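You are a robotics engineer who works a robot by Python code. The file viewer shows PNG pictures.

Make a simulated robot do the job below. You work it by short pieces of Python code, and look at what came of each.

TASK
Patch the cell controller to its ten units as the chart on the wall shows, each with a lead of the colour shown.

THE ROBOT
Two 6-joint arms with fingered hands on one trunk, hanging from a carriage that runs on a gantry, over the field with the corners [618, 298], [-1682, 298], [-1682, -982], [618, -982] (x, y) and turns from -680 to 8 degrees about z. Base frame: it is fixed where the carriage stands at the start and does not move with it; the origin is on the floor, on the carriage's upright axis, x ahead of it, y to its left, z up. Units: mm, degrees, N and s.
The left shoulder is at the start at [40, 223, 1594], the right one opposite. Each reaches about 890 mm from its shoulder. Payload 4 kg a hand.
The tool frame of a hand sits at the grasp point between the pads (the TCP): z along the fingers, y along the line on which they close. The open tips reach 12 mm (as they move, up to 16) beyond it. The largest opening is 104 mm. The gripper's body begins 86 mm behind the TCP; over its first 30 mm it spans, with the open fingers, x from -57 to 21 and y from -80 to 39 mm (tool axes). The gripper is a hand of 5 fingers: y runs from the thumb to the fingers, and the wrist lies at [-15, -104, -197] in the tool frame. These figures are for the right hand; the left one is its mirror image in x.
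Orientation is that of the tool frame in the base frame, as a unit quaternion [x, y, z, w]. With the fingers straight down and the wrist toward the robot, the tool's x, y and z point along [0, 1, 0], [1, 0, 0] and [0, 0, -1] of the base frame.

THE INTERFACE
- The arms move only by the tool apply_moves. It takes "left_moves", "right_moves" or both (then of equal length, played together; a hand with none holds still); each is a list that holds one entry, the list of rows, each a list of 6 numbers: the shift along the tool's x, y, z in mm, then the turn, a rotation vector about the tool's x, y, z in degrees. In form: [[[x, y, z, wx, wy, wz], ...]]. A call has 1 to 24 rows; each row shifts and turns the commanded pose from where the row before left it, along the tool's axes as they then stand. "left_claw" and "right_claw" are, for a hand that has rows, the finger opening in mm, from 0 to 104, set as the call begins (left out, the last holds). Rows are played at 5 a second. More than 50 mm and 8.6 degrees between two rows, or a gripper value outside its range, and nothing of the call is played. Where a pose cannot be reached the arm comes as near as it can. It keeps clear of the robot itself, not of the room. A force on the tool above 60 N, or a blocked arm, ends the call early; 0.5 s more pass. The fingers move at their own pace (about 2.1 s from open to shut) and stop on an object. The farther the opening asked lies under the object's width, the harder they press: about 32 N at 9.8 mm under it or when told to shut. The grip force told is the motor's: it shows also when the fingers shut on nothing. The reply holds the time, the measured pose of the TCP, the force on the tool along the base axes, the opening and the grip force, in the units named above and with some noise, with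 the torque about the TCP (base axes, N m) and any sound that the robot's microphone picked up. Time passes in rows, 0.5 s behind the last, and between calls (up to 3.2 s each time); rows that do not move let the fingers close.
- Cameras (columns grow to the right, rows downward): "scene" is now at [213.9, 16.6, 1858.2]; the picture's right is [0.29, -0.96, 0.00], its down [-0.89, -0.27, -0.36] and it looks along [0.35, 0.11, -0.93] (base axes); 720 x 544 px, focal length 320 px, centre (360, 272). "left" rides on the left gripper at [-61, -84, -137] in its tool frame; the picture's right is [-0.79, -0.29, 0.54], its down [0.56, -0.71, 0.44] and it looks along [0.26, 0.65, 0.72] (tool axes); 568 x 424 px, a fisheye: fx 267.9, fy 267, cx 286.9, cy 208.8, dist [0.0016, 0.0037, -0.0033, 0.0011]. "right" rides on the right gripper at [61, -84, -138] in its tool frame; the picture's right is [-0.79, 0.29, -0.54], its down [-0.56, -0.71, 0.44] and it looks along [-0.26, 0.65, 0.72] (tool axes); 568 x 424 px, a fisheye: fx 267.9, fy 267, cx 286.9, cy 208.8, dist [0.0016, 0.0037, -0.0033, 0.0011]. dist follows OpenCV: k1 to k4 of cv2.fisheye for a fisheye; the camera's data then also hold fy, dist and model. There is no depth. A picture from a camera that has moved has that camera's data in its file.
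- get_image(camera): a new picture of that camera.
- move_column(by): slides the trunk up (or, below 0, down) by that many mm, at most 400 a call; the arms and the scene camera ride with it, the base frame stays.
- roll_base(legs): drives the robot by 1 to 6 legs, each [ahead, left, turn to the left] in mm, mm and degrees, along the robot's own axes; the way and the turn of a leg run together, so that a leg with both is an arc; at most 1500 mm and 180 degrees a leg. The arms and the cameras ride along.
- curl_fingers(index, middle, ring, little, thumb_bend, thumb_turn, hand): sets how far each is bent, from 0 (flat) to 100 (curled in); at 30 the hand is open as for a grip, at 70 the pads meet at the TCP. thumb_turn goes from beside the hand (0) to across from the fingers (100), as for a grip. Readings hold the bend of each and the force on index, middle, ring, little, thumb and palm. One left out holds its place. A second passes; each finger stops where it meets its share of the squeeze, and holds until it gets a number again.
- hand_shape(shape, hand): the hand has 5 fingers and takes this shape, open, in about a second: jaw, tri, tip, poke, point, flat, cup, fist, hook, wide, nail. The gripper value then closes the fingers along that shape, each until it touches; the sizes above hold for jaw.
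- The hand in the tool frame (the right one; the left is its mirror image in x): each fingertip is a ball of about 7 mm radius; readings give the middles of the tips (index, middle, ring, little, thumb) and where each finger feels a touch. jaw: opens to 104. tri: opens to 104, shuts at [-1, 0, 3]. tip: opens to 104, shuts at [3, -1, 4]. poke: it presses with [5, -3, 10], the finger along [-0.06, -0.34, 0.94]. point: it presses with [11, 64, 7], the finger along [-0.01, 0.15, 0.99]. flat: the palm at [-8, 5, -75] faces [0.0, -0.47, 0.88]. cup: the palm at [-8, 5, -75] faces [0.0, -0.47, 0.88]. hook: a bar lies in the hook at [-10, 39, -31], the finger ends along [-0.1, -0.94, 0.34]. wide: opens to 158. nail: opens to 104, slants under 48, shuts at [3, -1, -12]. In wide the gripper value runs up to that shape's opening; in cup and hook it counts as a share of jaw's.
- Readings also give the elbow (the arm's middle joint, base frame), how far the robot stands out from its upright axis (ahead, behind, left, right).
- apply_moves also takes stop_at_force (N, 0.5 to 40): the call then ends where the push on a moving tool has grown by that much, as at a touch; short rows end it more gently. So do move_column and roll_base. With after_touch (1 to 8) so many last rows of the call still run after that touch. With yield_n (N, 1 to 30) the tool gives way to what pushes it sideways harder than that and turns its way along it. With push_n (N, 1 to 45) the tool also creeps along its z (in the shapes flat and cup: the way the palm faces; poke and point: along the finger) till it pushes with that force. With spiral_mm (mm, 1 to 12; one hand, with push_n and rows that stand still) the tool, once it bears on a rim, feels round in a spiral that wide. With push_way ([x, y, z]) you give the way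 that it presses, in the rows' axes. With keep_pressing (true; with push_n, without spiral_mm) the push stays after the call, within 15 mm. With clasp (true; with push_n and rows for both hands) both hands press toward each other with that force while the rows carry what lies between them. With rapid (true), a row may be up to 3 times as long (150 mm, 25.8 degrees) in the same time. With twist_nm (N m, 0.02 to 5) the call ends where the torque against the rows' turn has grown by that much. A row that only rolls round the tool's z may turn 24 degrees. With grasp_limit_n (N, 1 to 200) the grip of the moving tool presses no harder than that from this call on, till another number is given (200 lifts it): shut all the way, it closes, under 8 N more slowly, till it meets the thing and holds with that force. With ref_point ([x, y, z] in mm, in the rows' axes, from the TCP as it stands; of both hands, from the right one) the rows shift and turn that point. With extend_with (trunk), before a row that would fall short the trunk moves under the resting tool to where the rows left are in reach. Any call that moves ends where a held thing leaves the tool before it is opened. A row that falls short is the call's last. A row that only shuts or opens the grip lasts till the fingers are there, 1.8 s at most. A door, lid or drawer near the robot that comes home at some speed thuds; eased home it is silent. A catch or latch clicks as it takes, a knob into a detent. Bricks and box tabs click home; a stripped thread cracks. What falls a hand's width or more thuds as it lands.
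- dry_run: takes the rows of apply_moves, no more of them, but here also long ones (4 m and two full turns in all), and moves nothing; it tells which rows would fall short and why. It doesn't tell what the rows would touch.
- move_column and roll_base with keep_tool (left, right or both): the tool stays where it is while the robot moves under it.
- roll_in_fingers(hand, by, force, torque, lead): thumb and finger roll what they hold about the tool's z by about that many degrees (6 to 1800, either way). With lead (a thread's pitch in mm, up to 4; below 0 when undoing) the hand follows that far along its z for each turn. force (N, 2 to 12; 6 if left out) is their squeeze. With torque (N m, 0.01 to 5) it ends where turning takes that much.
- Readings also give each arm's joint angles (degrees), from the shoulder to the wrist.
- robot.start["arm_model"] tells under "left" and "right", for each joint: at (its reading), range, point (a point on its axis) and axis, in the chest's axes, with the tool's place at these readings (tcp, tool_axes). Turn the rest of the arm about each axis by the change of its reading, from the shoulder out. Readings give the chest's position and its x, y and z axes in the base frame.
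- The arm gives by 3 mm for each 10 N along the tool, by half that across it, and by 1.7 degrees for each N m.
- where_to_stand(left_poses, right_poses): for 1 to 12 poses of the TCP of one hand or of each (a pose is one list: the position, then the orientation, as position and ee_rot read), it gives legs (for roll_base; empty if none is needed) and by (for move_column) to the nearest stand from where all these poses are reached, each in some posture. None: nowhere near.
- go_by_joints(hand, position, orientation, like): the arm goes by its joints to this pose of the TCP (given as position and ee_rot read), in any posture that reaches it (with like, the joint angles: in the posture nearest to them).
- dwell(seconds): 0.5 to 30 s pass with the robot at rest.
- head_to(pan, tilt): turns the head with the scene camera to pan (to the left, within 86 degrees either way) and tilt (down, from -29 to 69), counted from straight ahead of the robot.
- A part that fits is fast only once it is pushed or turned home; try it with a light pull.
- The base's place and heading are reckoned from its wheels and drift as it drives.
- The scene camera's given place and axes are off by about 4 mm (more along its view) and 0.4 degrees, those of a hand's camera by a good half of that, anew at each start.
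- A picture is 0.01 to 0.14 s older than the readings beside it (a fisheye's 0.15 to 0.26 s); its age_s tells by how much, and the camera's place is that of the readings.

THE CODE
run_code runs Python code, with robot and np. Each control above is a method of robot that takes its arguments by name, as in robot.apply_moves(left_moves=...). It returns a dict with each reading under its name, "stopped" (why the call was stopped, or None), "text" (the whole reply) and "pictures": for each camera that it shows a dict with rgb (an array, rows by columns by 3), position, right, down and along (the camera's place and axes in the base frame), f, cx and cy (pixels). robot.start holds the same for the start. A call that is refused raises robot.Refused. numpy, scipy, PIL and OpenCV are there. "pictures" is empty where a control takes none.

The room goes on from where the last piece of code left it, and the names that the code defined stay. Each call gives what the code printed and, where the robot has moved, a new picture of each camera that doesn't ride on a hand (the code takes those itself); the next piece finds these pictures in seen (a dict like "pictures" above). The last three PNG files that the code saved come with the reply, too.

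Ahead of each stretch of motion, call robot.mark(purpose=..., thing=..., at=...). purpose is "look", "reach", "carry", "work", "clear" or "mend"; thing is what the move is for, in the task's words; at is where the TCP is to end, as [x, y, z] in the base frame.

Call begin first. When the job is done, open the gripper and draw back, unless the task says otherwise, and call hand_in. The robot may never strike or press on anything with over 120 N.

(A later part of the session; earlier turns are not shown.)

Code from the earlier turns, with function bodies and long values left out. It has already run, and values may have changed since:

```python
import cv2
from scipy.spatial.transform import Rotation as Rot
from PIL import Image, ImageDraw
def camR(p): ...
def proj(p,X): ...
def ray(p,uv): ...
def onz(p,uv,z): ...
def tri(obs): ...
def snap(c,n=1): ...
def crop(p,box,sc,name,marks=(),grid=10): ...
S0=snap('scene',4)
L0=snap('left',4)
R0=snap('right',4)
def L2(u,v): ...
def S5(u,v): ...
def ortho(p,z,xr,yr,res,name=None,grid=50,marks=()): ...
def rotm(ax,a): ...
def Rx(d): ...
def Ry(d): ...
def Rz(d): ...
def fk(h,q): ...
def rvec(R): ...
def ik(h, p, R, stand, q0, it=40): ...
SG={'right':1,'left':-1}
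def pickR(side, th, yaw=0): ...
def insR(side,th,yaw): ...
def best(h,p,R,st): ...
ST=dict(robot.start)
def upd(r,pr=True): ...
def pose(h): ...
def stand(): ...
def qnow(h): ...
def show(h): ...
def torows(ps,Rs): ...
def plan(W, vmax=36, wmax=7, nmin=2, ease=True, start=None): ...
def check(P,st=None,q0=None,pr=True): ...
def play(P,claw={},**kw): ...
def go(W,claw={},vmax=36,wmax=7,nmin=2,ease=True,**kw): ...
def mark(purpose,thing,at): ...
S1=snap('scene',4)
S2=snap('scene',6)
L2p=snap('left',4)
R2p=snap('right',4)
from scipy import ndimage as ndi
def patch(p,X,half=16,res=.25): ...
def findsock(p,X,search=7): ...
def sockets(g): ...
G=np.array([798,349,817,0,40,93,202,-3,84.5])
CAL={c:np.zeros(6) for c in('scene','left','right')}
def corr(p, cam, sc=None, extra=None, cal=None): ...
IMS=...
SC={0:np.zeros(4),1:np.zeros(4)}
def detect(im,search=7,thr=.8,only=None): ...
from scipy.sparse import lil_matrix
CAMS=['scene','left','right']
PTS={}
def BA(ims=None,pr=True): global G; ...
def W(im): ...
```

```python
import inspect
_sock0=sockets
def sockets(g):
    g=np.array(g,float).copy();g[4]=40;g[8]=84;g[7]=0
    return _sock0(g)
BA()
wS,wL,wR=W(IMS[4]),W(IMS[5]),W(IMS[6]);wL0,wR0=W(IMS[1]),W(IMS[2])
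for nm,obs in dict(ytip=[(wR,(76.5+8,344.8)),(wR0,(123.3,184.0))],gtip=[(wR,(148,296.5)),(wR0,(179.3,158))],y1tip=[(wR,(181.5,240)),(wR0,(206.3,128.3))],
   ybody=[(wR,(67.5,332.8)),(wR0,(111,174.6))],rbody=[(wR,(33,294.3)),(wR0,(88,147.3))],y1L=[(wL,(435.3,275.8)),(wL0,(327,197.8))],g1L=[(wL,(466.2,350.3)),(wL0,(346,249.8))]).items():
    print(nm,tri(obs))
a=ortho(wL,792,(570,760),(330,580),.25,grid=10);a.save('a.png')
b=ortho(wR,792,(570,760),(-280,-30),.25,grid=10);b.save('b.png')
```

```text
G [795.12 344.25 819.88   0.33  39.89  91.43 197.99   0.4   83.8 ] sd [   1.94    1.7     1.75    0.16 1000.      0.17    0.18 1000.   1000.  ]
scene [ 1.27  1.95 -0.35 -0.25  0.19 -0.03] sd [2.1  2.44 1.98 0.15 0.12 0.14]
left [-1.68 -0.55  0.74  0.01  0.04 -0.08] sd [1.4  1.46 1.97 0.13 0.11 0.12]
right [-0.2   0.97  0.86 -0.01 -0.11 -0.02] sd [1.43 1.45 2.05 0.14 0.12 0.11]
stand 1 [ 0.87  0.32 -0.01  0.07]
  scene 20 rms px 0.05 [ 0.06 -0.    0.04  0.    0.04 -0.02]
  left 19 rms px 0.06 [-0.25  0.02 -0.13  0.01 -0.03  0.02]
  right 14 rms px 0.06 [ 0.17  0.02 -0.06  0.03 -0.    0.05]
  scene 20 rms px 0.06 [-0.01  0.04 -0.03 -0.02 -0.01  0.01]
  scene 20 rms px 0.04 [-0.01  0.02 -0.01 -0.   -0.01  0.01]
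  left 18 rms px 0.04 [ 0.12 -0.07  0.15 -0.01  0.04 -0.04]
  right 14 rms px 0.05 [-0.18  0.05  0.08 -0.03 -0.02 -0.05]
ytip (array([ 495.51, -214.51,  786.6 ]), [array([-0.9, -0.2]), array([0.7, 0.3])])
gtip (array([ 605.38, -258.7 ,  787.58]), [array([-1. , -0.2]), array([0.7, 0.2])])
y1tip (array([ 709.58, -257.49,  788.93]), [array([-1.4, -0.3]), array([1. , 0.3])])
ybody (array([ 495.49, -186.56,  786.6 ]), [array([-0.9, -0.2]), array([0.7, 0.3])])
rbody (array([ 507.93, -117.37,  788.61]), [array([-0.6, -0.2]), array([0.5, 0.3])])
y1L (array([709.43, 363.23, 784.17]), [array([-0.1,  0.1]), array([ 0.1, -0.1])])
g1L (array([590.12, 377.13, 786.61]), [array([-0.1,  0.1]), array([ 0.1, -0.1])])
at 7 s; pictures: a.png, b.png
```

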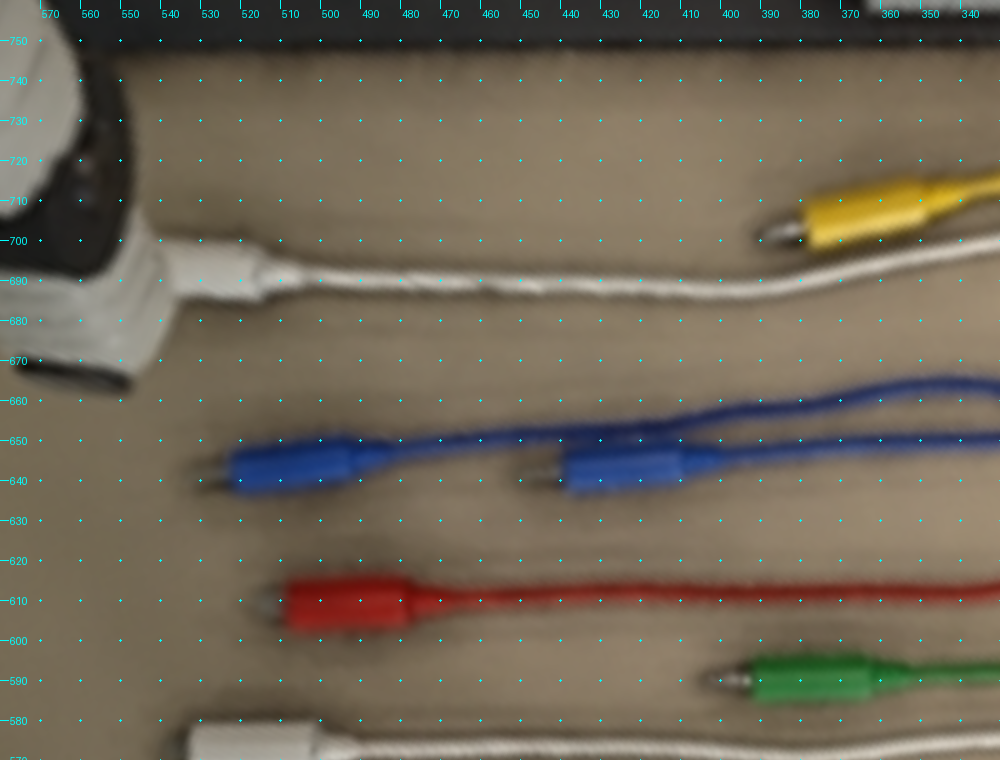

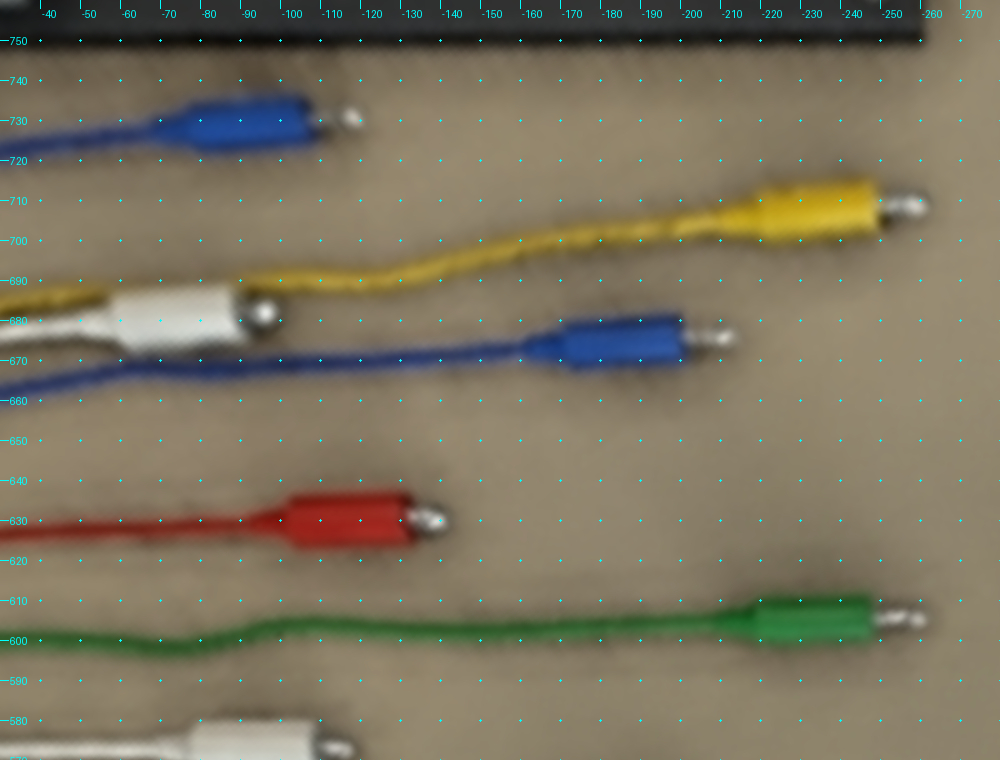

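```python
CUR=1
def w2b(X,R=None):
    sc=SC[CUR];B=Rz(sc[3]);o=np.array([800,170,0.]);p=B.T@(np.array(X,float)-o-sc[:3])+o
    return p if R is None else (p,B.T@R)
def b2w(X,R=None):
    sc=SC[CUR];B=Rz(sc[3]);o=np.array([800,170,0.]);p=B@(np.array(X,float)-o)+o+sc[:3]
    return p if R is None else (p,B@R)
def unit(v): v=np.array(v,float);return v/np.linalg.norm(v)
TIPS={'right':np.array([[6.5,12,4],[0,-13,3]]),'left':np.array([[-6.5,12,4],[0,-13,3]])}
def gframe(h,th):
    # pinch centre c, plug axis a (toward the pin), pinch axis e in the tool frame
    i,t=TIPS[h];c=(i+t)/2;e=unit(i-t)
    z=unit(np.array([0,0,1.])-e[2]*e);x=np.cross(e,z)
    a=-SG[h]*np.cos(np.radians(th))*x+np.sin(np.radians(th))*z
    return c,a,e
def frameR(a_t,e_t,a_w,e_w):
    def F(a,e):
        a=unit(a);e=unit(e-np.dot(e,a)*a);return np.c_[a,e,np.cross(a,e)]
    return F(a_w,np.array(e_w,float))@F(a_t,np.array(e_t,float)).T
def pickpose(h,X,d,th,up=0):
    c,a,e=gframe(h,th);d=unit([d[0],d[1],0]);ew=SG[h]*np.cross([0,0,1.],d)
    R=frameR(a,e,d,ew);return w2b(np.array(X,float)+[0,0,up]-R@c,R)
def look(cams=('left','right'),n=3,det=True,only=None):
    out={}
    for c in cams:
        im=dict(p=snap(c,n),cam=c,st=CUR,obs={})
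        im['tool']={h:pose(h) for h in('left','right')};im['tips']={h:np.array(ST[h+'_fingertips']) for h in('left','right')}
        if det: detect(im,5,.85,only)
        IMS.append(im);out[c]=im
    return out
def full(im,name,sc=2.5,marks=()):
    p=im['p'];crop(p,(0,0,p['rgb'].shape[1],p['rgb'].shape[0]),sc,name,marks,grid=50)
PL=((708,363,787),(-.17,1));PR=((709,-232,787),(.1,-1))
Wp={'left':[pickpose('left',*PL,48,155)],'right':[pickpose('right',*PR,48,155)]}
P=plan(Wp);print(check(P))
for h in Wp: print(Wp[h][0][0],Wp[h][0][0]+Wp[h][0][1]@np.array([61*SG[h],-84,-138]))
mark('reach','yellow lead',Wp['right'][0][0]-[0,0,100])
play(P,claw={'left':24,'right':24})
A1=look()
upd(robot.move_column(by=-100))
A2=look(('left','right','scene'))
for h in Wp: show(h);print(ST[h+'_fingertips'],ST[h+'_bend'])
full(A2['left'],'a.png');full(A2['right'],'b.png')
```

```text
chk left rows 10 err 0.0 margin 6.5 dq 14 minq6 56 [  1.5  -16.51  71.68 -88.49 -59.24  43.75]
 chk right rows 10 err 0.0 margin 13.9 dq 15 minq6 42 [ -5.69  -9.13  82.1  -78.39 -42.18  32.39]
True
[706.96 362.32 946.78] [662.39 198.38 977.76]
[ 707.16 -231.86  946.78] [621.1  -85.38 977.76]
t 8.5 stopped None left hand out of reach, approached as far as the arm can: row 6 (row 6: the arm would meet the robot's body; short by 7.0 mm and 3.0 degrees) | left joints allow a turn about the tool's z of: [110.0, 0.0] | right joints allow a turn about the tool's z of: [140.0, -110.0]
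t 10.3 stopped None 
left p [705.3, 398.5, 890.7] F [0.1, -0.2, 0.1] w 23.3 gf 0.0 ff [0.0, 0.0, 0.0, 0.1, 0.0, 0.0] q [ -1.8 -11.6  99.1 -45.8 -59.5   9.2]
[[-6.8, 17.8, 3.7], [10.5, -3.3, -46.5], [25.9, -7.0, -54.4], [42.1, -9.6, -61.8], [1.1, -19.9, 3.0]] [62.0, 93.0, 95.0, 96.0, 61.0, 100.0]
right p [675.6, -265.0, 882.6] F [-0.7, 0.2, -0.8] w 22.8 gf 0.0 ff [0.1, 0.0, 0.1, 0.1, 0.0, 0.0] q [-10.   -3.  106.  -34.8 -52.7   2.9]
[[6.8, 18.1, 4.6], [-9.9, -3.8, -47.1], [-25.9, -6.8, -55.6], [-41.7, -10.2, -62.2], [0.1, -20.0, 3.0]] [61.0, 93.0, 95.0, 96.0, 61.0, 100.0]
at 10 s; pictures: scene, a.png, b.png
```

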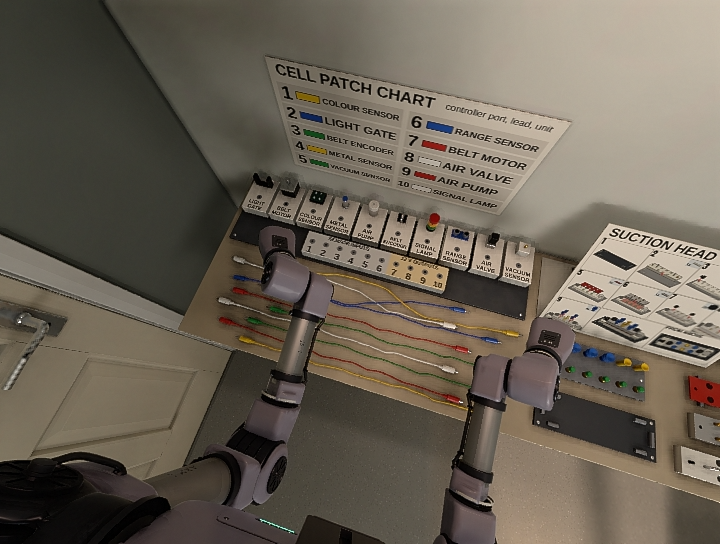

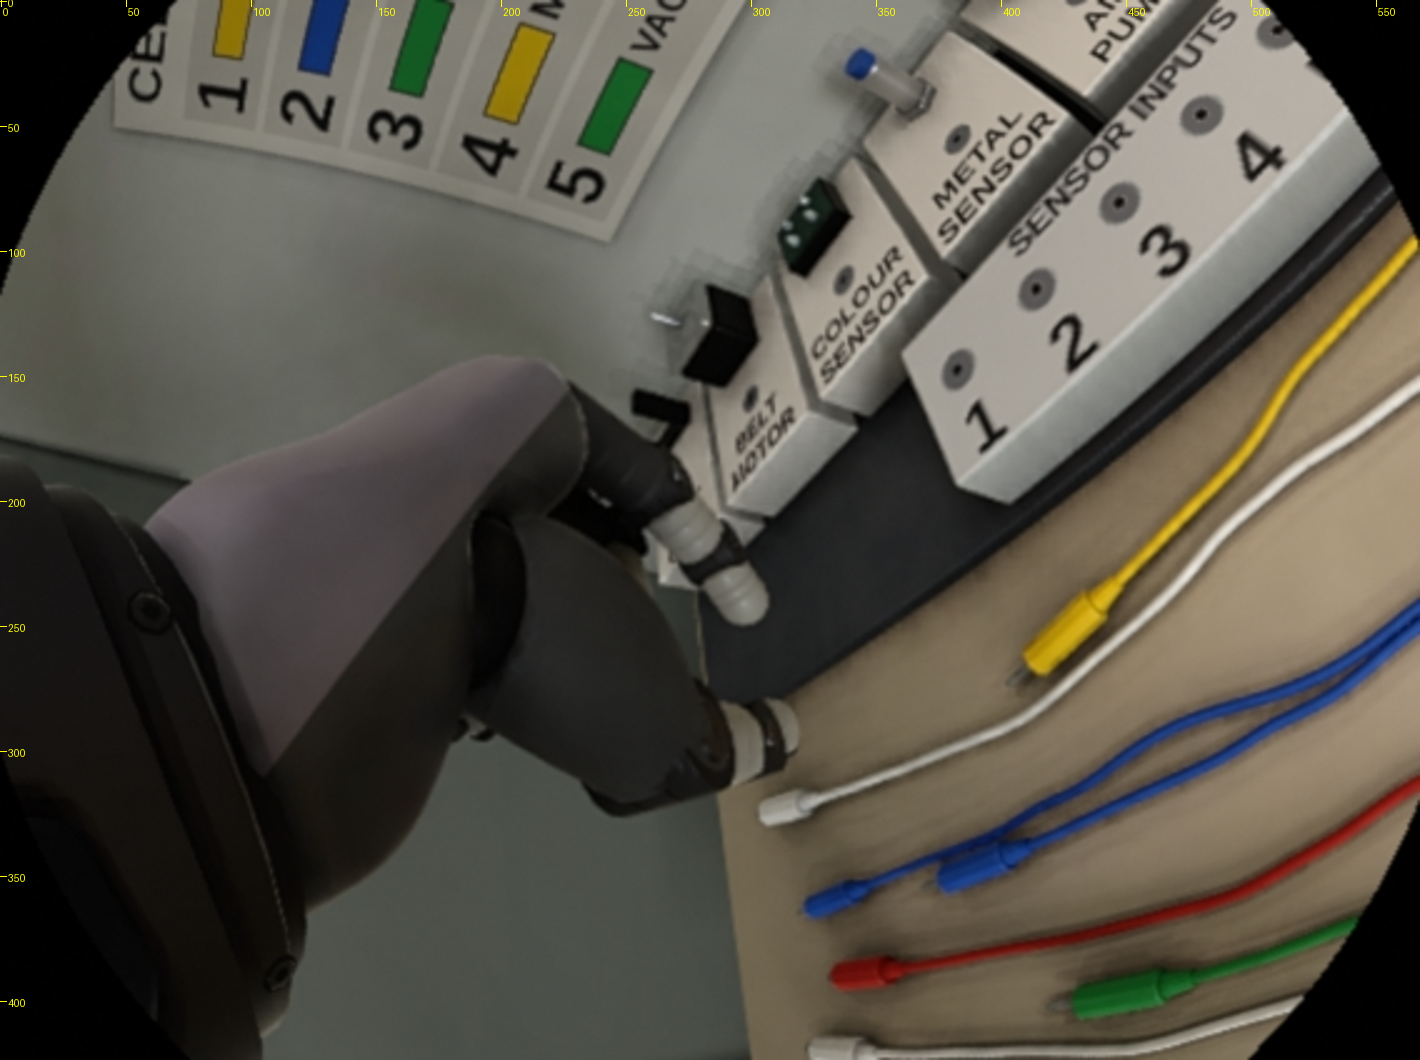

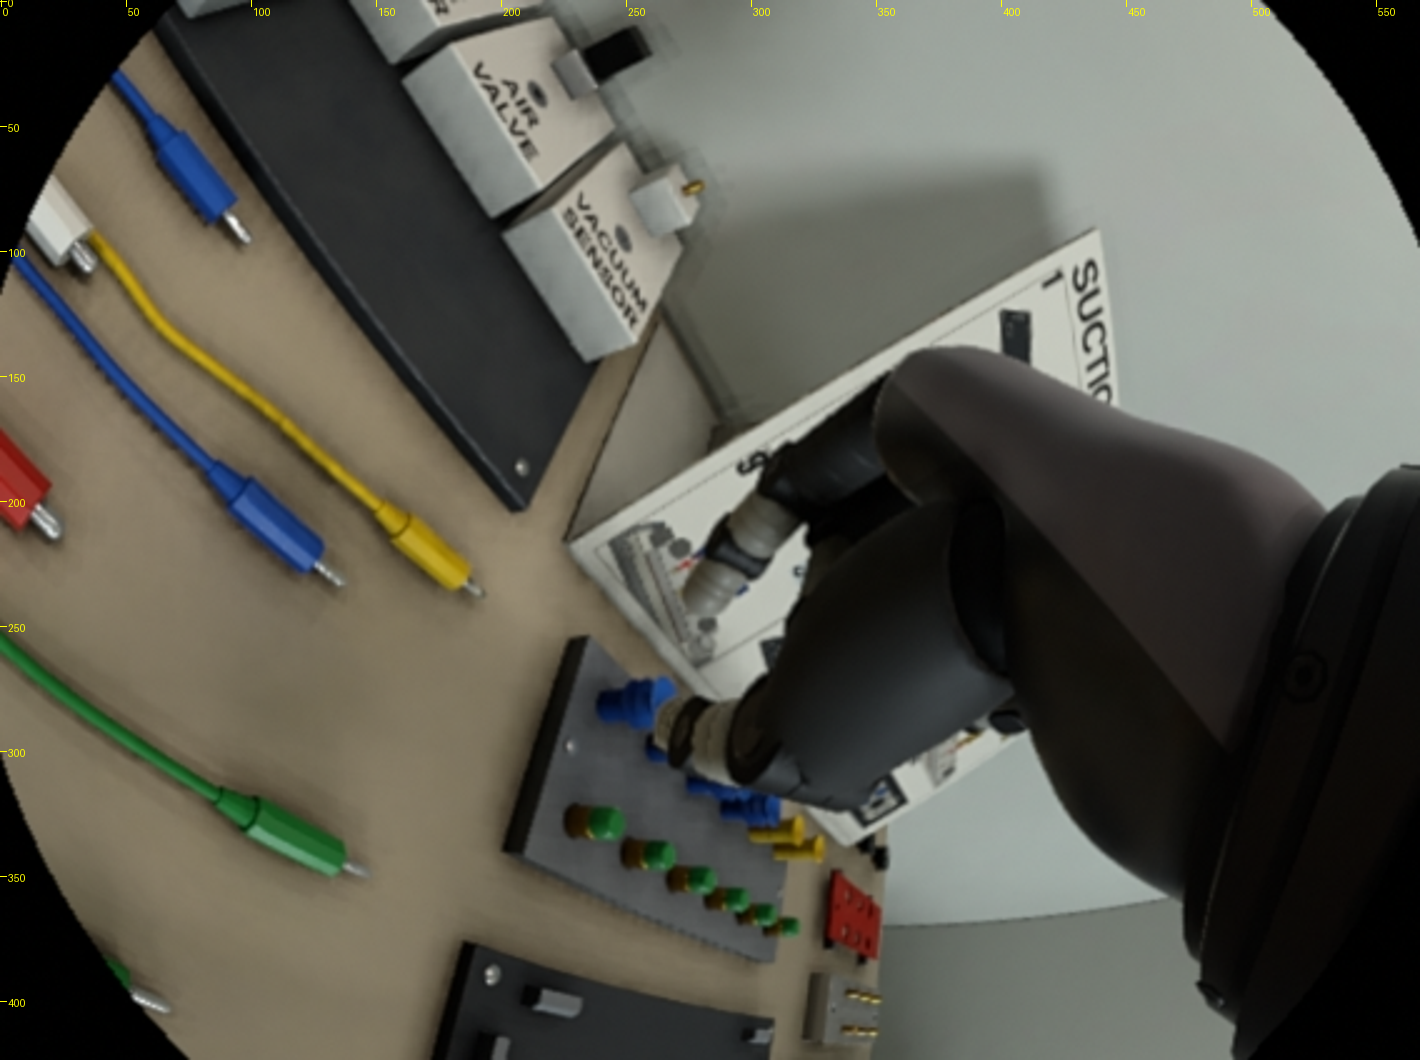

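```python
def fkw(h,q,st=None):
    st=st or stand();p,R,_,_=fk(h,q);B=Rz(st[3]);return B@p+np.array(st[:3]),B@R
def dryq(h,q,n=6):
    q0=qnow(h);F=[pose(h)]+[fkw(h,q0+(np.array(q)-q0)*t) for t in np.linspace(0,1,n+1)[1:]]
    return robot.dry_run(**{h+'_moves':[torows([f[0] for f in F],[f[1] for f in F])]})
r=dryq('right',[17,-14.7,79.6,23,-58,5]);print(r.keys());print(r['text'])
r=dryq('right',[10,-22,83,0,-45,24]);print(r['text'])
r=dryq('right',[40,-20,40,0,-45,24]);print(r['text'])
```

```text
dict_keys(['stopped', 'text', 'right hand would fall short', 'right fingertips at the last pose, as now bent (base frame)', 'pictures'])
right hand would fall short: row 5, 6 (row 5: the arm would meet the robot's body; short by 52.0 mm and 9.0 degrees; another posture of the arm reaches the last pose; with extend_with the robot looks for a place from which the rows are in reach)
right fingertips at the last pose, as now bent (base frame): [[836.0, 74.0, 874.0], [815.0, 27.0, 903.0], [813.0, 9.0, 900.0], [811.0, -8.0, 894.0], [798.0, 66.0, 871.0]]
right hand would fall short: row 3, 4, 5, 6 (row 3: the arm would meet the robot's body; short by 20.0 mm and 4.0 degrees; the last pose is in reach with the trunk moved by -50.0 mm; with extend_with the robot looks for a place from which the rows are in reach)
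right fingertips at the last pose, as now bent (base frame): [[837.0, 59.0, 869.0], [801.0, 22.0, 899.0], [793.0, 6.0, 896.0], [786.0, -9.0, 891.0], [798.0, 64.0, 866.0]]
right hand would fall short: row 3, 4, 5, 6 (row 3: the arm would meet the robot's body; short by 14.0 mm and 2.0 degrees; no clear posture reaches the last pose from here; it does with the tool turned by [18.0, -20.0, -13.0] degrees about the base axes; with extend_with the robot looks for a place from which the rows are in reach)
right fingertips at the last pose, as now bent (base frame): [[919.0, 117.0, 855.0], [899.0, 78.0, 895.0], [894.0, 60.0, 896.0], [889.0, 44.0, 894.0], [880.0, 113.0, 858.0]]
at 10 s; pictures: scene
```

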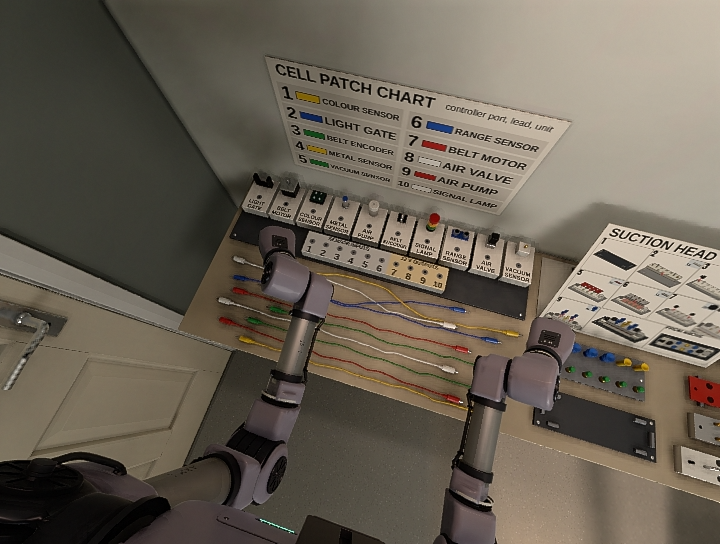

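```python
import re
def dryseq(h,qs):
    F=[pose(h)]+[fkw(h,q) for q in qs]
    return robot.dry_run(**{h+'_moves':[torows([f[0] for f in F],[f[1] for f in F])]})
for j1,j4 in[(-35,100),(-15,100),(0,90),(15,80),(30,60),(45,45),(60,40),(75,30)]:
    js=np.arange(-4,-23.1,-1)
    qs=[[j1,0,j4,0,-45,10]]+[[j1,j,j4,0,-45,10] for j in js]
    r=dryseq('right',qs);s=r.get('right hand would fall short')
    m=re.match(r'row (\d+)',s or '')
    print(j1,j4,(js[int(m.group(1))-2] if m else None),str(s)[:150])
```

```text
-35 100 -11.0 row 9, 10, 11, 12, 13, 14, 15, 16, 17, 18, 19, 20, 21 (row 9: the arm would meet the robot's body; short by 10.0 mm and 1.0 degrees; another posture o
-15 100 -12.0 row 10, 11, 12, 13, 14, 15, 16, 17, 18, 19, 20, 21 (row 10: the arm would meet the robot's body; short by 7.0 mm and 1.0 degrees; the last pose is in 
0 90 -12.0 row 10, 11, 12, 13, 14, 15, 16, 17, 18, 19, 20, 21 (row 10: the arm would meet the robot's body; short by 6.0 mm and 1.0 degrees; the last pose is in 
15 80 -12.0 row 10, 11, 12, 13, 14, 15, 16, 17, 18, 19, 20, 21 (row 10: the arm would meet the robot's body; short by 12.0 mm and 1.0 degrees; the last pose is in
30 60 -16.0 row 14, 15, 16, 17, 18, 19, 20, 21 (row 14: the arm would meet the robot's body; short by 5.0 mm and 0.0 degrees; the last pose is in reach with the t
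45 45 -21.0 row 19, 20, 21 (row 19: the arm would meet the robot's body; short by 5.0 mm and 0.0 degrees; the last pose is in reach with the trunk moved by 50.0 m
60 40 None None
75 30 None None
at 10 s; pictures: scene
```

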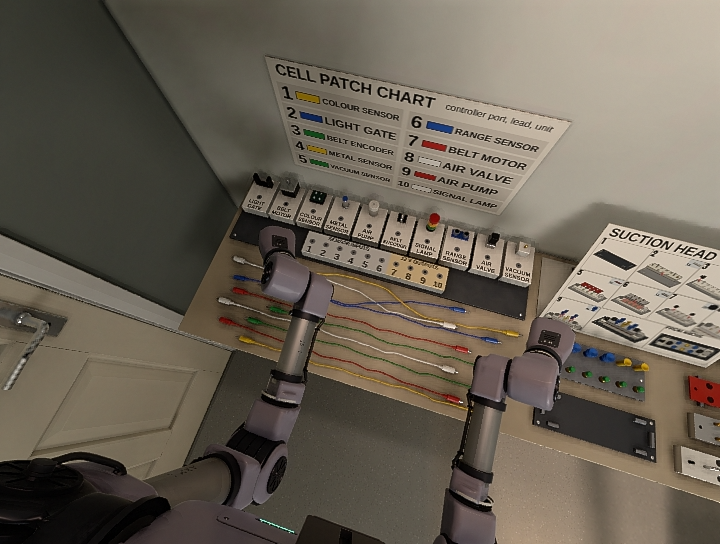

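```python
def j2lim(j1): return max(-23,float(np.interp(j1,[-60,-35,-15,15,30,45,60],[-9,-10,-11,-11,-15,-20,-23])))
_ik0=ik
def ik(h,p,R,stand,q0,it=40):
    q,e,m,P=_ik0(h,p,R,stand,q0,it)
    return q,e,min(m,q[1]-j2lim(q[0]),(q[2]-22)/3),P
def check(P,st=None,q0=None,pr=True):
    good=True
    for h,(ps,Rs) in P.items():
        q=qnow(h) if q0 is None else q0[h];worst=0;mg=99;dq=0;w6=999
        for p,R in zip(ps[1:],Rs[1:]):
            q1,e,m,_=ik(h,p,R,st or stand(),q);worst=max(worst,e);mg=min(mg,m);dq=max(dq,np.abs(q1-q).max());q=q1;w6=min(w6,abs(q[4]))
        if pr: print(' chk',h,'rows',len(ps)-1,'err %.1f margin %.1f dq %.0f minq6 %.0f'%(worst,mg,dq,w6),q)
        good&=worst<1 and mg>-.3
    return good
def margins(poses,st):
    out=[]
    for h,p,R in poses:
        q,e,m,P=ik(h,p,R,st,[10,-5,70,-30,-40,20]);out.append(m if e<1 else -e/5-3)
    return np.array(out)
def inspose(h,X,th,yaw,up=0,plug=None,reach=29):
    # X: world point for the pin tip; plug=(tip,axis) in the tool frame
    c,a,e=gframe(h,th)
    tip,a=plug if plug is not None else (c+reach*a,a)
    R=frameR(a,e,[0,0,-1.],Rz(yaw)@np.array([1.,0,0]))
    return w2b(np.array(X,float)+[0,0,up]-R@tip,R)
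BA(pr=True)
for th in(44,48):
  ps=[('left',*pickpose('left',*PL,th,0)),('right',*pickpose('right',*PR,th,0)),('left',*pickpose('left',*PL,th,40)),('right',*pickpose('right',*PR,th,40))]
  print(th,ps[0][1]+ps[0][2]@[15,-104,-197],ps[1][1]+ps[1][2]@[-15,-104,-197])
  for st in[stand(),(237,50,1352,0),(120,50,1352,0),(120,88,1352,0),(60,50,1300,0),(237,50,1450,0),(120,-20,1352,7)]:
    print(th,st,margins(ps,st))
X=sockets(G)
for yaw in(20,0,-15):
  ps=[('right',*inspose('right',X[0],48,yaw,10)),('right',*inspose('right',X[0],48,yaw,-14))]+[('left',*inspose('left',X[12],48,y2,10)) for y2 in(10,30,50)]
  print(yaw,ps[0][1]+ps[0][2]@[-15,-104,-197],ps[3][1]+ps[3][2]@[15,-104,-197])
  for st in[(237,295,1352,7),(160,295,1352,7),(120,295,1352,7),(120,295,1352,0),(120,295,1300,7),(60,295,1250,7)]:
    print(yaw,st,margins(ps,st))
```

```text
G [794.59 344.34 820.31   0.27  39.89  91.39 198.12   0.4   83.8 ] sd [   1.7     1.27    0.96    0.15 1000.      0.13    0.13 1000.   1000.  ]
scene [ 1.14  2.31 -1.16 -0.27  0.17  0.03] sd [1.78 2.27 1.15 0.14 0.1  0.12]
left [-2.62 -0.95 -0.05 -0.07  0.14 -0.06] sd [1.04 1.29 1.12 0.11 0.09 0.1 ]
right [-0.57  1.14  0.28 -0.02 -0.16  0.02] sd [1.11 1.28 1.3  0.12 0.1  0.11]
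stand 1 [ 1.35  0.32 -0.01  0.09]
  scene 20 rms px 0.04 [-0.    0.04 -0.02 -0.01 -0.01  0.01]
  left 18 rms px 0.04 [ 0.2   0.04  0.16 -0.01  0.04  0.03]
  right 14 rms px 0.04 [-0.14  0.25  0.01 -0.06 -0.03 -0.07]
  left 10 rms px 0.10 [-0.25 -0.43  0.45 -0.01  0.01 -0.12]
  right 4 rms px 0.07 [ 0.06 -0.55 -0.05  0.1  -0.01  0.09]
  left 4 rms px 0.15 [ 0.13  0.26 -0.43 -0.02  0.04  0.02]
  right 2 rms px 0.11 [-0.16  0.37  0.09 -0.08 -0.02 -0.05]
  scene 20 rms px 0.04 [-0.03  0.   -0.03  0.   -0.02 -0.  ]
44 [619.72 203.73 922.4 ] [ 581.2 -101.5  922.4]
44 (236.7, 88.3, 1354.1, np.float64(-0.17761634752764668)) [-2.64  4.79 -4.73  2.77]
44 (237, 50, 1352, 0) [ 1.14  0.39 -0.61 -2.07]
44 (120, 50, 1352, 0) [2.6  3.89 4.7  1.4 ]
44 (120, 88, 1352, 0) [1.35 7.29 1.53 5.12]
44 (60, 50, 1300, 0) [-0.85  5.91  4.6   3.97]
44 (237, 50, 1450, 0) [2.62 5.35 3.46 3.49]
44 (120, -20, 1352, 7) [-2.11  1.32  4.49 -0.51]
48 [621.23 194.76 912.13] [580.31 -92.45 912.13]
48 (236.7, 88.3, 1354.1, np.float64(-0.17761634752764668)) [-2.63  4.8  -4.67  2.83]
48 (237, 50, 1352, 0) [ 1.04  0.5  -0.68 -1.88]
48 (120, 50, 1352, 0) [0.33 4.16 4.93 1.56]
48 (120, 88, 1352, 0) [-1.48  6.84  1.93  5.15]
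48 (60, 50, 1300, 0) [-4.68  4.68  2.95  4.04]
48 (237, 50, 1450, 0) [0.02 4.89 3.3  3.42]
48 (120, -20, 1352, 7) [-9.28  1.59  2.92 -0.51]
20 [ 730.4   188.09 1010.81] [ 724.94  426.83 1010.81]
20 (237, 295, 1352, 7) [ -3.43  -2.46  -2.89  -4.03 -12.95]
20 (160, 295, 1352, 7) [ 4.8   5.88 -7.7  -4.95 -8.49]
20 (120, 295, 1352, 7) [  5.63   0.11 -14.8  -12.46 -58.01]
20 (120, 295, 1352, 0) [ -6.35  -9.3   -9.1   -7.2  -15.14]
20 (120, 295, 1300, 7) [  8.13   8.82 -10.31  -5.49 -37.4 ]
20 (60, 295, 1250, 7) [  2.88  -3.74 -17.77 -12.31 -56.19]
0 [ 680.88  219.08 1010.81] [ 724.94  426.83 1010.81]
0 (237, 295, 1352, 7) [-11.15  -9.86  -2.89  -4.03 -12.95]
0 (160, 295, 1352, 7) [-3.8  -2.76 -7.7  -4.95 -8.49]
0 (120, 295, 1352, 7) [  0.83   2.03 -14.8  -12.46 -58.01]
0 (120, 295, 1352, 0) [ -2.33  -0.17  -9.1   -7.2  -15.14]
0 (120, 295, 1300, 7) [ -1.05  -0.29 -10.31  -5.49 -37.4 ]
0 (60, 295, 1250, 7) [  5.66   6.25 -17.77 -12.31 -56.19]
-15 [ 652.37  252.49 1010.81] [ 724.94  426.83 1010.81]
-15 (237, 295, 1352, 7) [-13.73 -10.35  -2.89  -4.03 -12.95]
-15 (160, 295, 1352, 7) [-9.66 -8.34 -7.7  -4.95 -8.49]
-15 (120, 295, 1352, 7) [ -4.77  -3.49 -14.8  -12.46 -58.01]
-15 (120, 295, 1352, 0) [ -5.84  -6.15  -9.1   -7.2  -15.14]
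-15 (120, 295, 1300, 7) [ -7.02  -6.05 -10.31  -5.49 -37.4 ]
-15 (60, 295, 1250, 7) [ -0.42   0.24 -17.77 -12.31 -56.19]
at 10 s; pictures: none, as the robot has not moved
```

```python
def drive(x,y,hd=None,keep=None):
    global CUR
    st=stand();hd=st[3] if hd is None else hd;dh=hd-st[3]
    d=Rz(st[3]).T@np.array([x-st[0],y-st[1],0])
    if abs(dh)>.2:   # the leg is an arc
        a=np.radians(dh);V=np.array([[np.sin(a)/a,-(1-np.cos(a))/a],[(1-np.cos(a))/a,np.sin(a)/a]]);d[:2]=np.linalg.solve(V,d[:2])
    else: dh=0
    kw={'keep_tool':keep} if keep else {}
    r=upd(robot.roll_base(legs=[[float(d[0]),float(d[1]),float(dh)]],**kw))
    SC[CUR+1]=SC[CUR].copy();CUR+=1;print('stand',np.array(stand()));return r
mark('reach','yellow lead',pickpose('right',*PR,46,35)[0])
drive(130,58,keep='both')
A3=look(('scene',));BA(pr=False);print(SC[CUR])
go({'left':[pickpose('left',*PL,46,35)],'right':[pickpose('right',*PR,46,35)]},vmax=25,wmax=6)
A4=look();BA()
for h in Wp: show(h);print(ST[h+'_fingertips'])
full(A4['left'],'a.png');full(A4['right'],'b.png')
```

```text
t 13.6 stopped None 
stand [ 131.4    58.4  1354.1     0.01]
[ 1.45  0.06 -0.    0.05]
 chk left rows 6 err 0.0 margin 3.3 dq 10 minq6 54 [ 21.97  -9.41  43.43 -83.58 -57.83  53.73]
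 chk right rows 6 err 0.0 margin 2.1 dq 11 minq6 43 [ 13.48  -8.85  55.95 -83.04 -43.3   43.19]
t 15.2 stopped None left joints allow a turn about the tool's z of: [110.0, -30.0] | right joints allow a turn about the tool's z of: [50.0, -120.0]
G [794.57 344.33 820.32   0.27  39.89  91.37 198.12   0.4   83.8 ] sd [   1.69    1.27    0.96    0.14 1000.      0.13    0.13 1000.   1000.  ]
scene [ 1.15  2.43 -1.09 -0.26  0.17  0.03] sd [1.72 2.22 1.13 0.13 0.1  0.12]
left [-2.65 -0.97 -0.05 -0.08  0.14 -0.06] sd [1.03 1.29 1.12 0.11 0.09 0.1 ]
right [-0.56  1.13  0.28 -0.02 -0.16  0.02] sd [1.11 1.28 1.3  0.12 0.1  0.11]
stand 1 [ 1.33  0.31 -0.01  0.08]
stand 2 [ 1.45  0.06 -0.    0.05]
  left 10 rms px 0.10 [-0.25 -0.43  0.46 -0.01  0.01 -0.12]
  right 4 rms px 0.07 [ 0.06 -0.55 -0.05  0.1  -0.01  0.09]
  left 4 rms px 0.15 [ 0.13  0.27 -0.43 -0.02  0.04  0.02]
  right 2 rms px 0.11 [-0.17  0.37  0.09 -0.08 -0.02 -0.05]
  scene 20 rms px 0.04 [-0.03 -0.   -0.05  0.01 -0.02 -0.  ]
  scene 20 rms px 0.03 [ 0.    0.01  0.05 -0.   -0.   -0.  ]
  left 0 rms px 0.00 [0. 0. 0. 0. 0. 0.]
  right 0 rms px 0.00 [0. 0. 0. 0. 0. 0.]
left p [705.7, 360.9, 828.1] F [0.4, 0.0, 0.7] w 23.3 gf 0.1 ff [0.0, 0.1, 0.1, 0.1, 0.0, 0.0] q [ 21.7  -9.6  44.2 -83.2 -57.9  53. ]
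[[-6.8, 17.8, 3.7], [10.5, -3.3, -46.5], [25.9, -7.0, -54.4], [42.1, -9.6, -61.8], [1.1, -19.9, 3.0]]
right p [706.5, -231.7, 826.4] F [-0.1, 0.3, 0.4] w 22.8 gf 0.0 ff [0.1, 0.0, 0.1, 0.0, 0.0, 0.0] q [ 13.6  -8.9  55.6 -83.5 -43.5  43.6]
[[6.8, 18.1, 4.6], [-9.9, -3.8, -47.1], [-25.9, -6.8, -55.6], [-41.7, -10.2, -62.2], [0.1, -20.0, 3.0]]
at 15 s; pictures: scene, a.png, b.png
```

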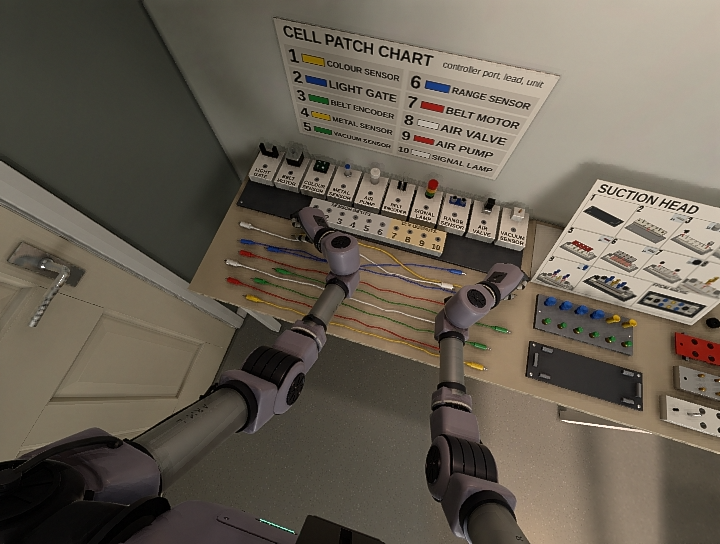

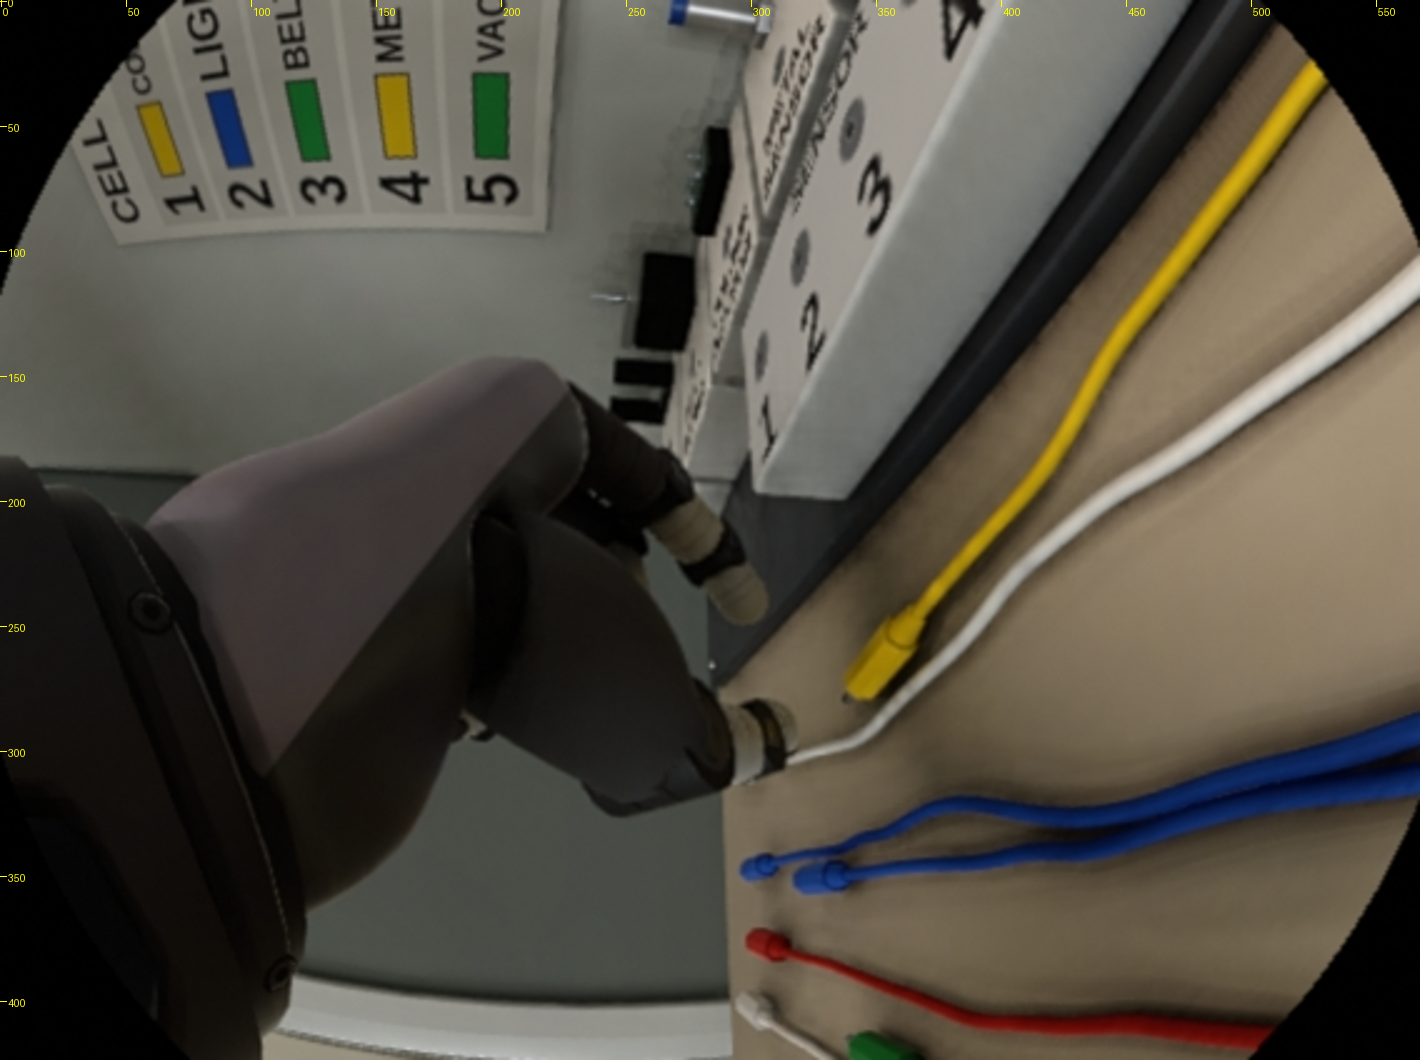

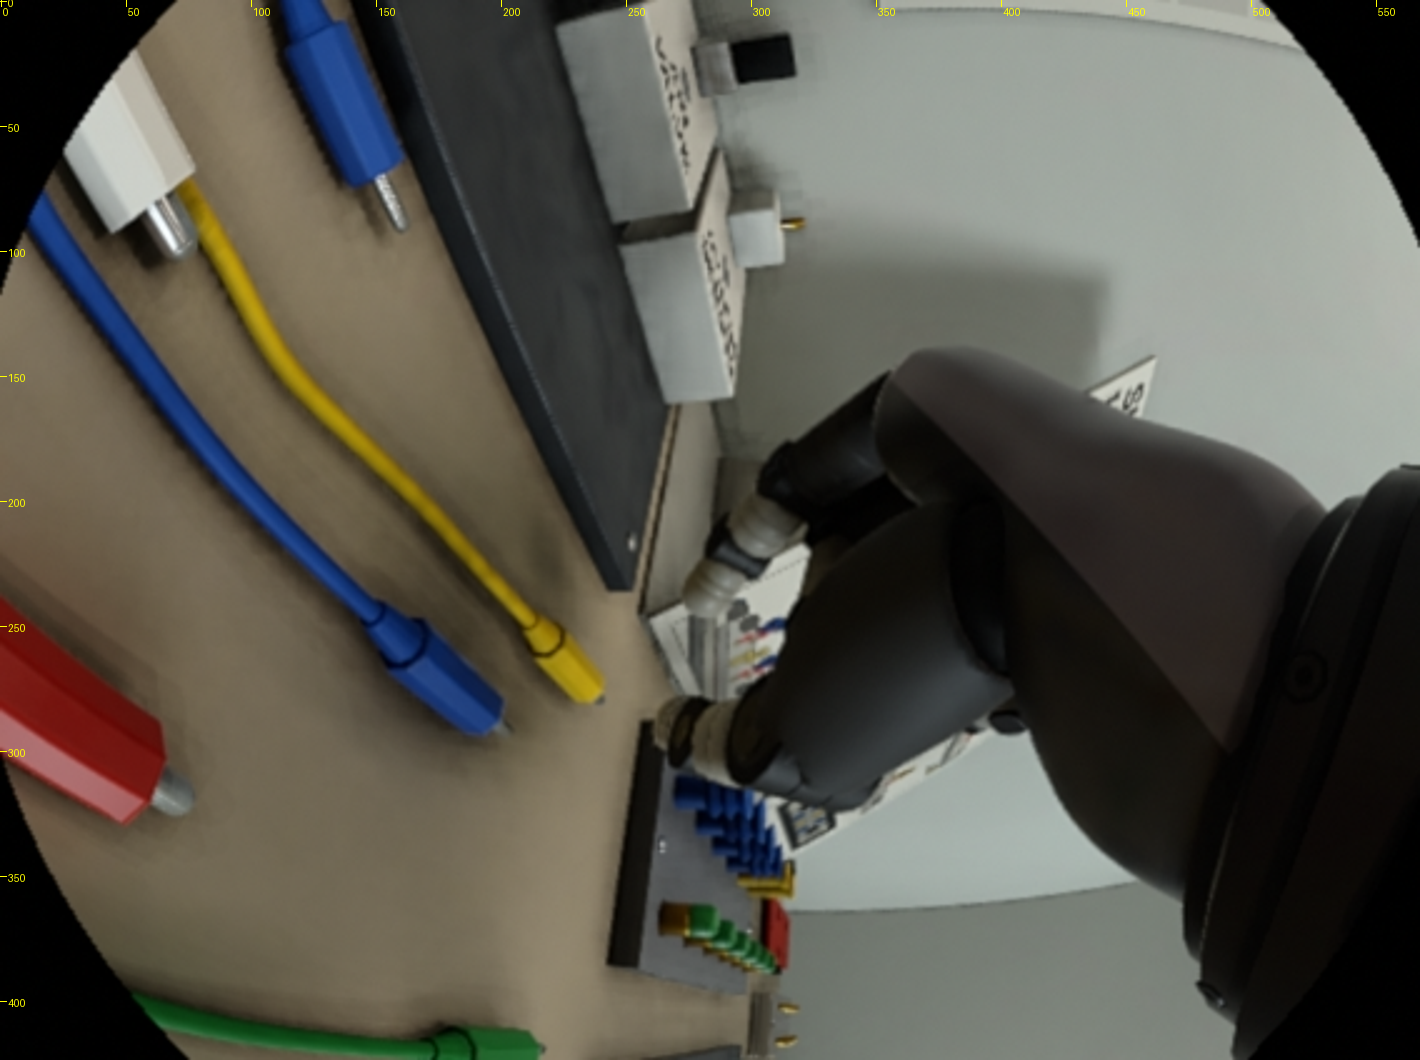

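```python
KIND={'jack':dict(rb=5.7,L=30,rp=1.75,Lp=14,rr=4.2,Lr=10),'dc':dict(rb=6.8,L=30,rp=2.75,Lp=9.5,rr=4.2,Lr=10)}
def perp(d):
    u=unit(np.cross(d,[.3,.5,.81]));return u,np.cross(d,u)
def outline(q,C,d,K,parts='sfrpc'):
    # silhouette samples: 3D point, 3D outward normal, tag
    v=unit(C-q['position']);s=unit(np.cross(d,v));t=np.cross(s,d) # t: across the axis, away from the camera
    P=[];N=[];T=[]
    h=K['L']/2
    def add(p,n,tag):P.append(p);N.append(n);T.append(tag)
    for sg in(1,-1):
        if 's' in parts:
            for a in np.linspace(-h+2,h-2,9): add(C+a*d+sg*K['rb']*s,sg*s,'s')
        if 'c' in parts:
            for a in np.linspace(2.5,K['Lr']-1,4): add(C-(h+a)*d+sg*(K['rr']+(2.3-K['rr'])*a/K['Lr'])*s,sg*s,'c')
        if 'p' in parts:
            for a in np.linspace(2+K['rb']*max(0,v@d)/max(.2,v@t),K['Lp']-1.5,4):
                if a<K['Lp']-1: add(C+(h+a)*d+sg*K['rp']*s,sg*s,'p')
    away=1 if v@d>0 else -1
    for ph in np.radians([-55,-35,35,55]):
        if 'f' in parts: add(C+h*d+K['rb']*(np.sin(ph)*s-away*np.cos(ph)*t*(1 if away>0 else -1)),d*1.0+.6*np.sin(ph)*s,'f') if away>0 else add(C+h*d+K['rb']*(np.sin(ph)*s-np.cos(ph)*t),d,'f')
    for ph in np.radians([-65,65]):
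        if 'r' in parts: add(C-h*d+K['rb']*(np.sin(ph)*s+away*np.cos(ph)*t),-d+.8*np.sin(ph)*s,'r')
    return np.array(P),np.array(N),T
def drawplug(q,C,d,K,name=None,half=34,sc=12,pts=()):
    c=proj(q,C);x0,y0=int(c[0]-half),int(c[1]-half)
    im=crop(q,(x0,y0,x0+2*half,y0+2*half),sc,None);dr=ImageDraw.Draw(im)
    f=lambda X:[tuple((p-[x0,y0]+.5)*sc) for p in proj(q,np.array(X))]
    u,w=perp(d);h=K['L']/2;an=np.linspace(0,2*np.pi,25)
    s=unit(np.cross(d,C-q['position']))
    for a,r in((h,K['rb']),(-h,K['rb']),(h+K['Lp']-1,K['rp']),(-h-K['Lr'],2.3)):
        dr.line(f([C+a*d+r*(np.cos(t)*u+np.sin(t)*w) for t in an]),fill=(255,0,255))
    for sg in(1,-1):
        dr.line(f([C+h*d+sg*K['rb']*s,C-h*d+sg*K['rb']*s]),fill=(255,0,255))
        dr.line(f([C+h*d+sg*K['rp']*s,C+(h+K['Lp']-1)*d+sg*K['rp']*s]),fill=(0,255,255))
        dr.line(f([C-h*d+sg*K['rr']*s,C-(h+K['Lr'])*d+sg*2.3*s]),fill=(255,0,255))
    for p in pts:
        X,Y=(np.array(p)-[x0,y0]+.5)*sc;dr.ellipse([X-2,Y-2,X+2,Y+2],fill=(0,255,0))
    if name: im.save(name)
    return im
def tile(ims,name,cols=2):
    w=max(i.size[0] for i in ims);h=max(i.size[1] for i in ims);rows=-(-len(ims)//cols)
    o=Image.new('RGB',(w*min(cols,len(ims)),h*rows))
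    for k,i in enumerate(ims):o.paste(i,((k%cols)*w,(k//cols)*h))
    o.save(name)
J=KIND['jack']
tile([drawplug(W(A[h]),np.array(Pq[0],float),unit([*Pq[1],0]),J,half=32,sc=11) for h,Pq in(('left',PL),('right',PR)) for A in(A2,A4)],'a.png')
crop(A4['right']['p'],(0,0,180,130),8,'b.png')
crop(A4['right']['p'],(0,220,260,340),6,'c.png')
```

```text
at 15 s; pictures: a.png, b.png, c.png
```

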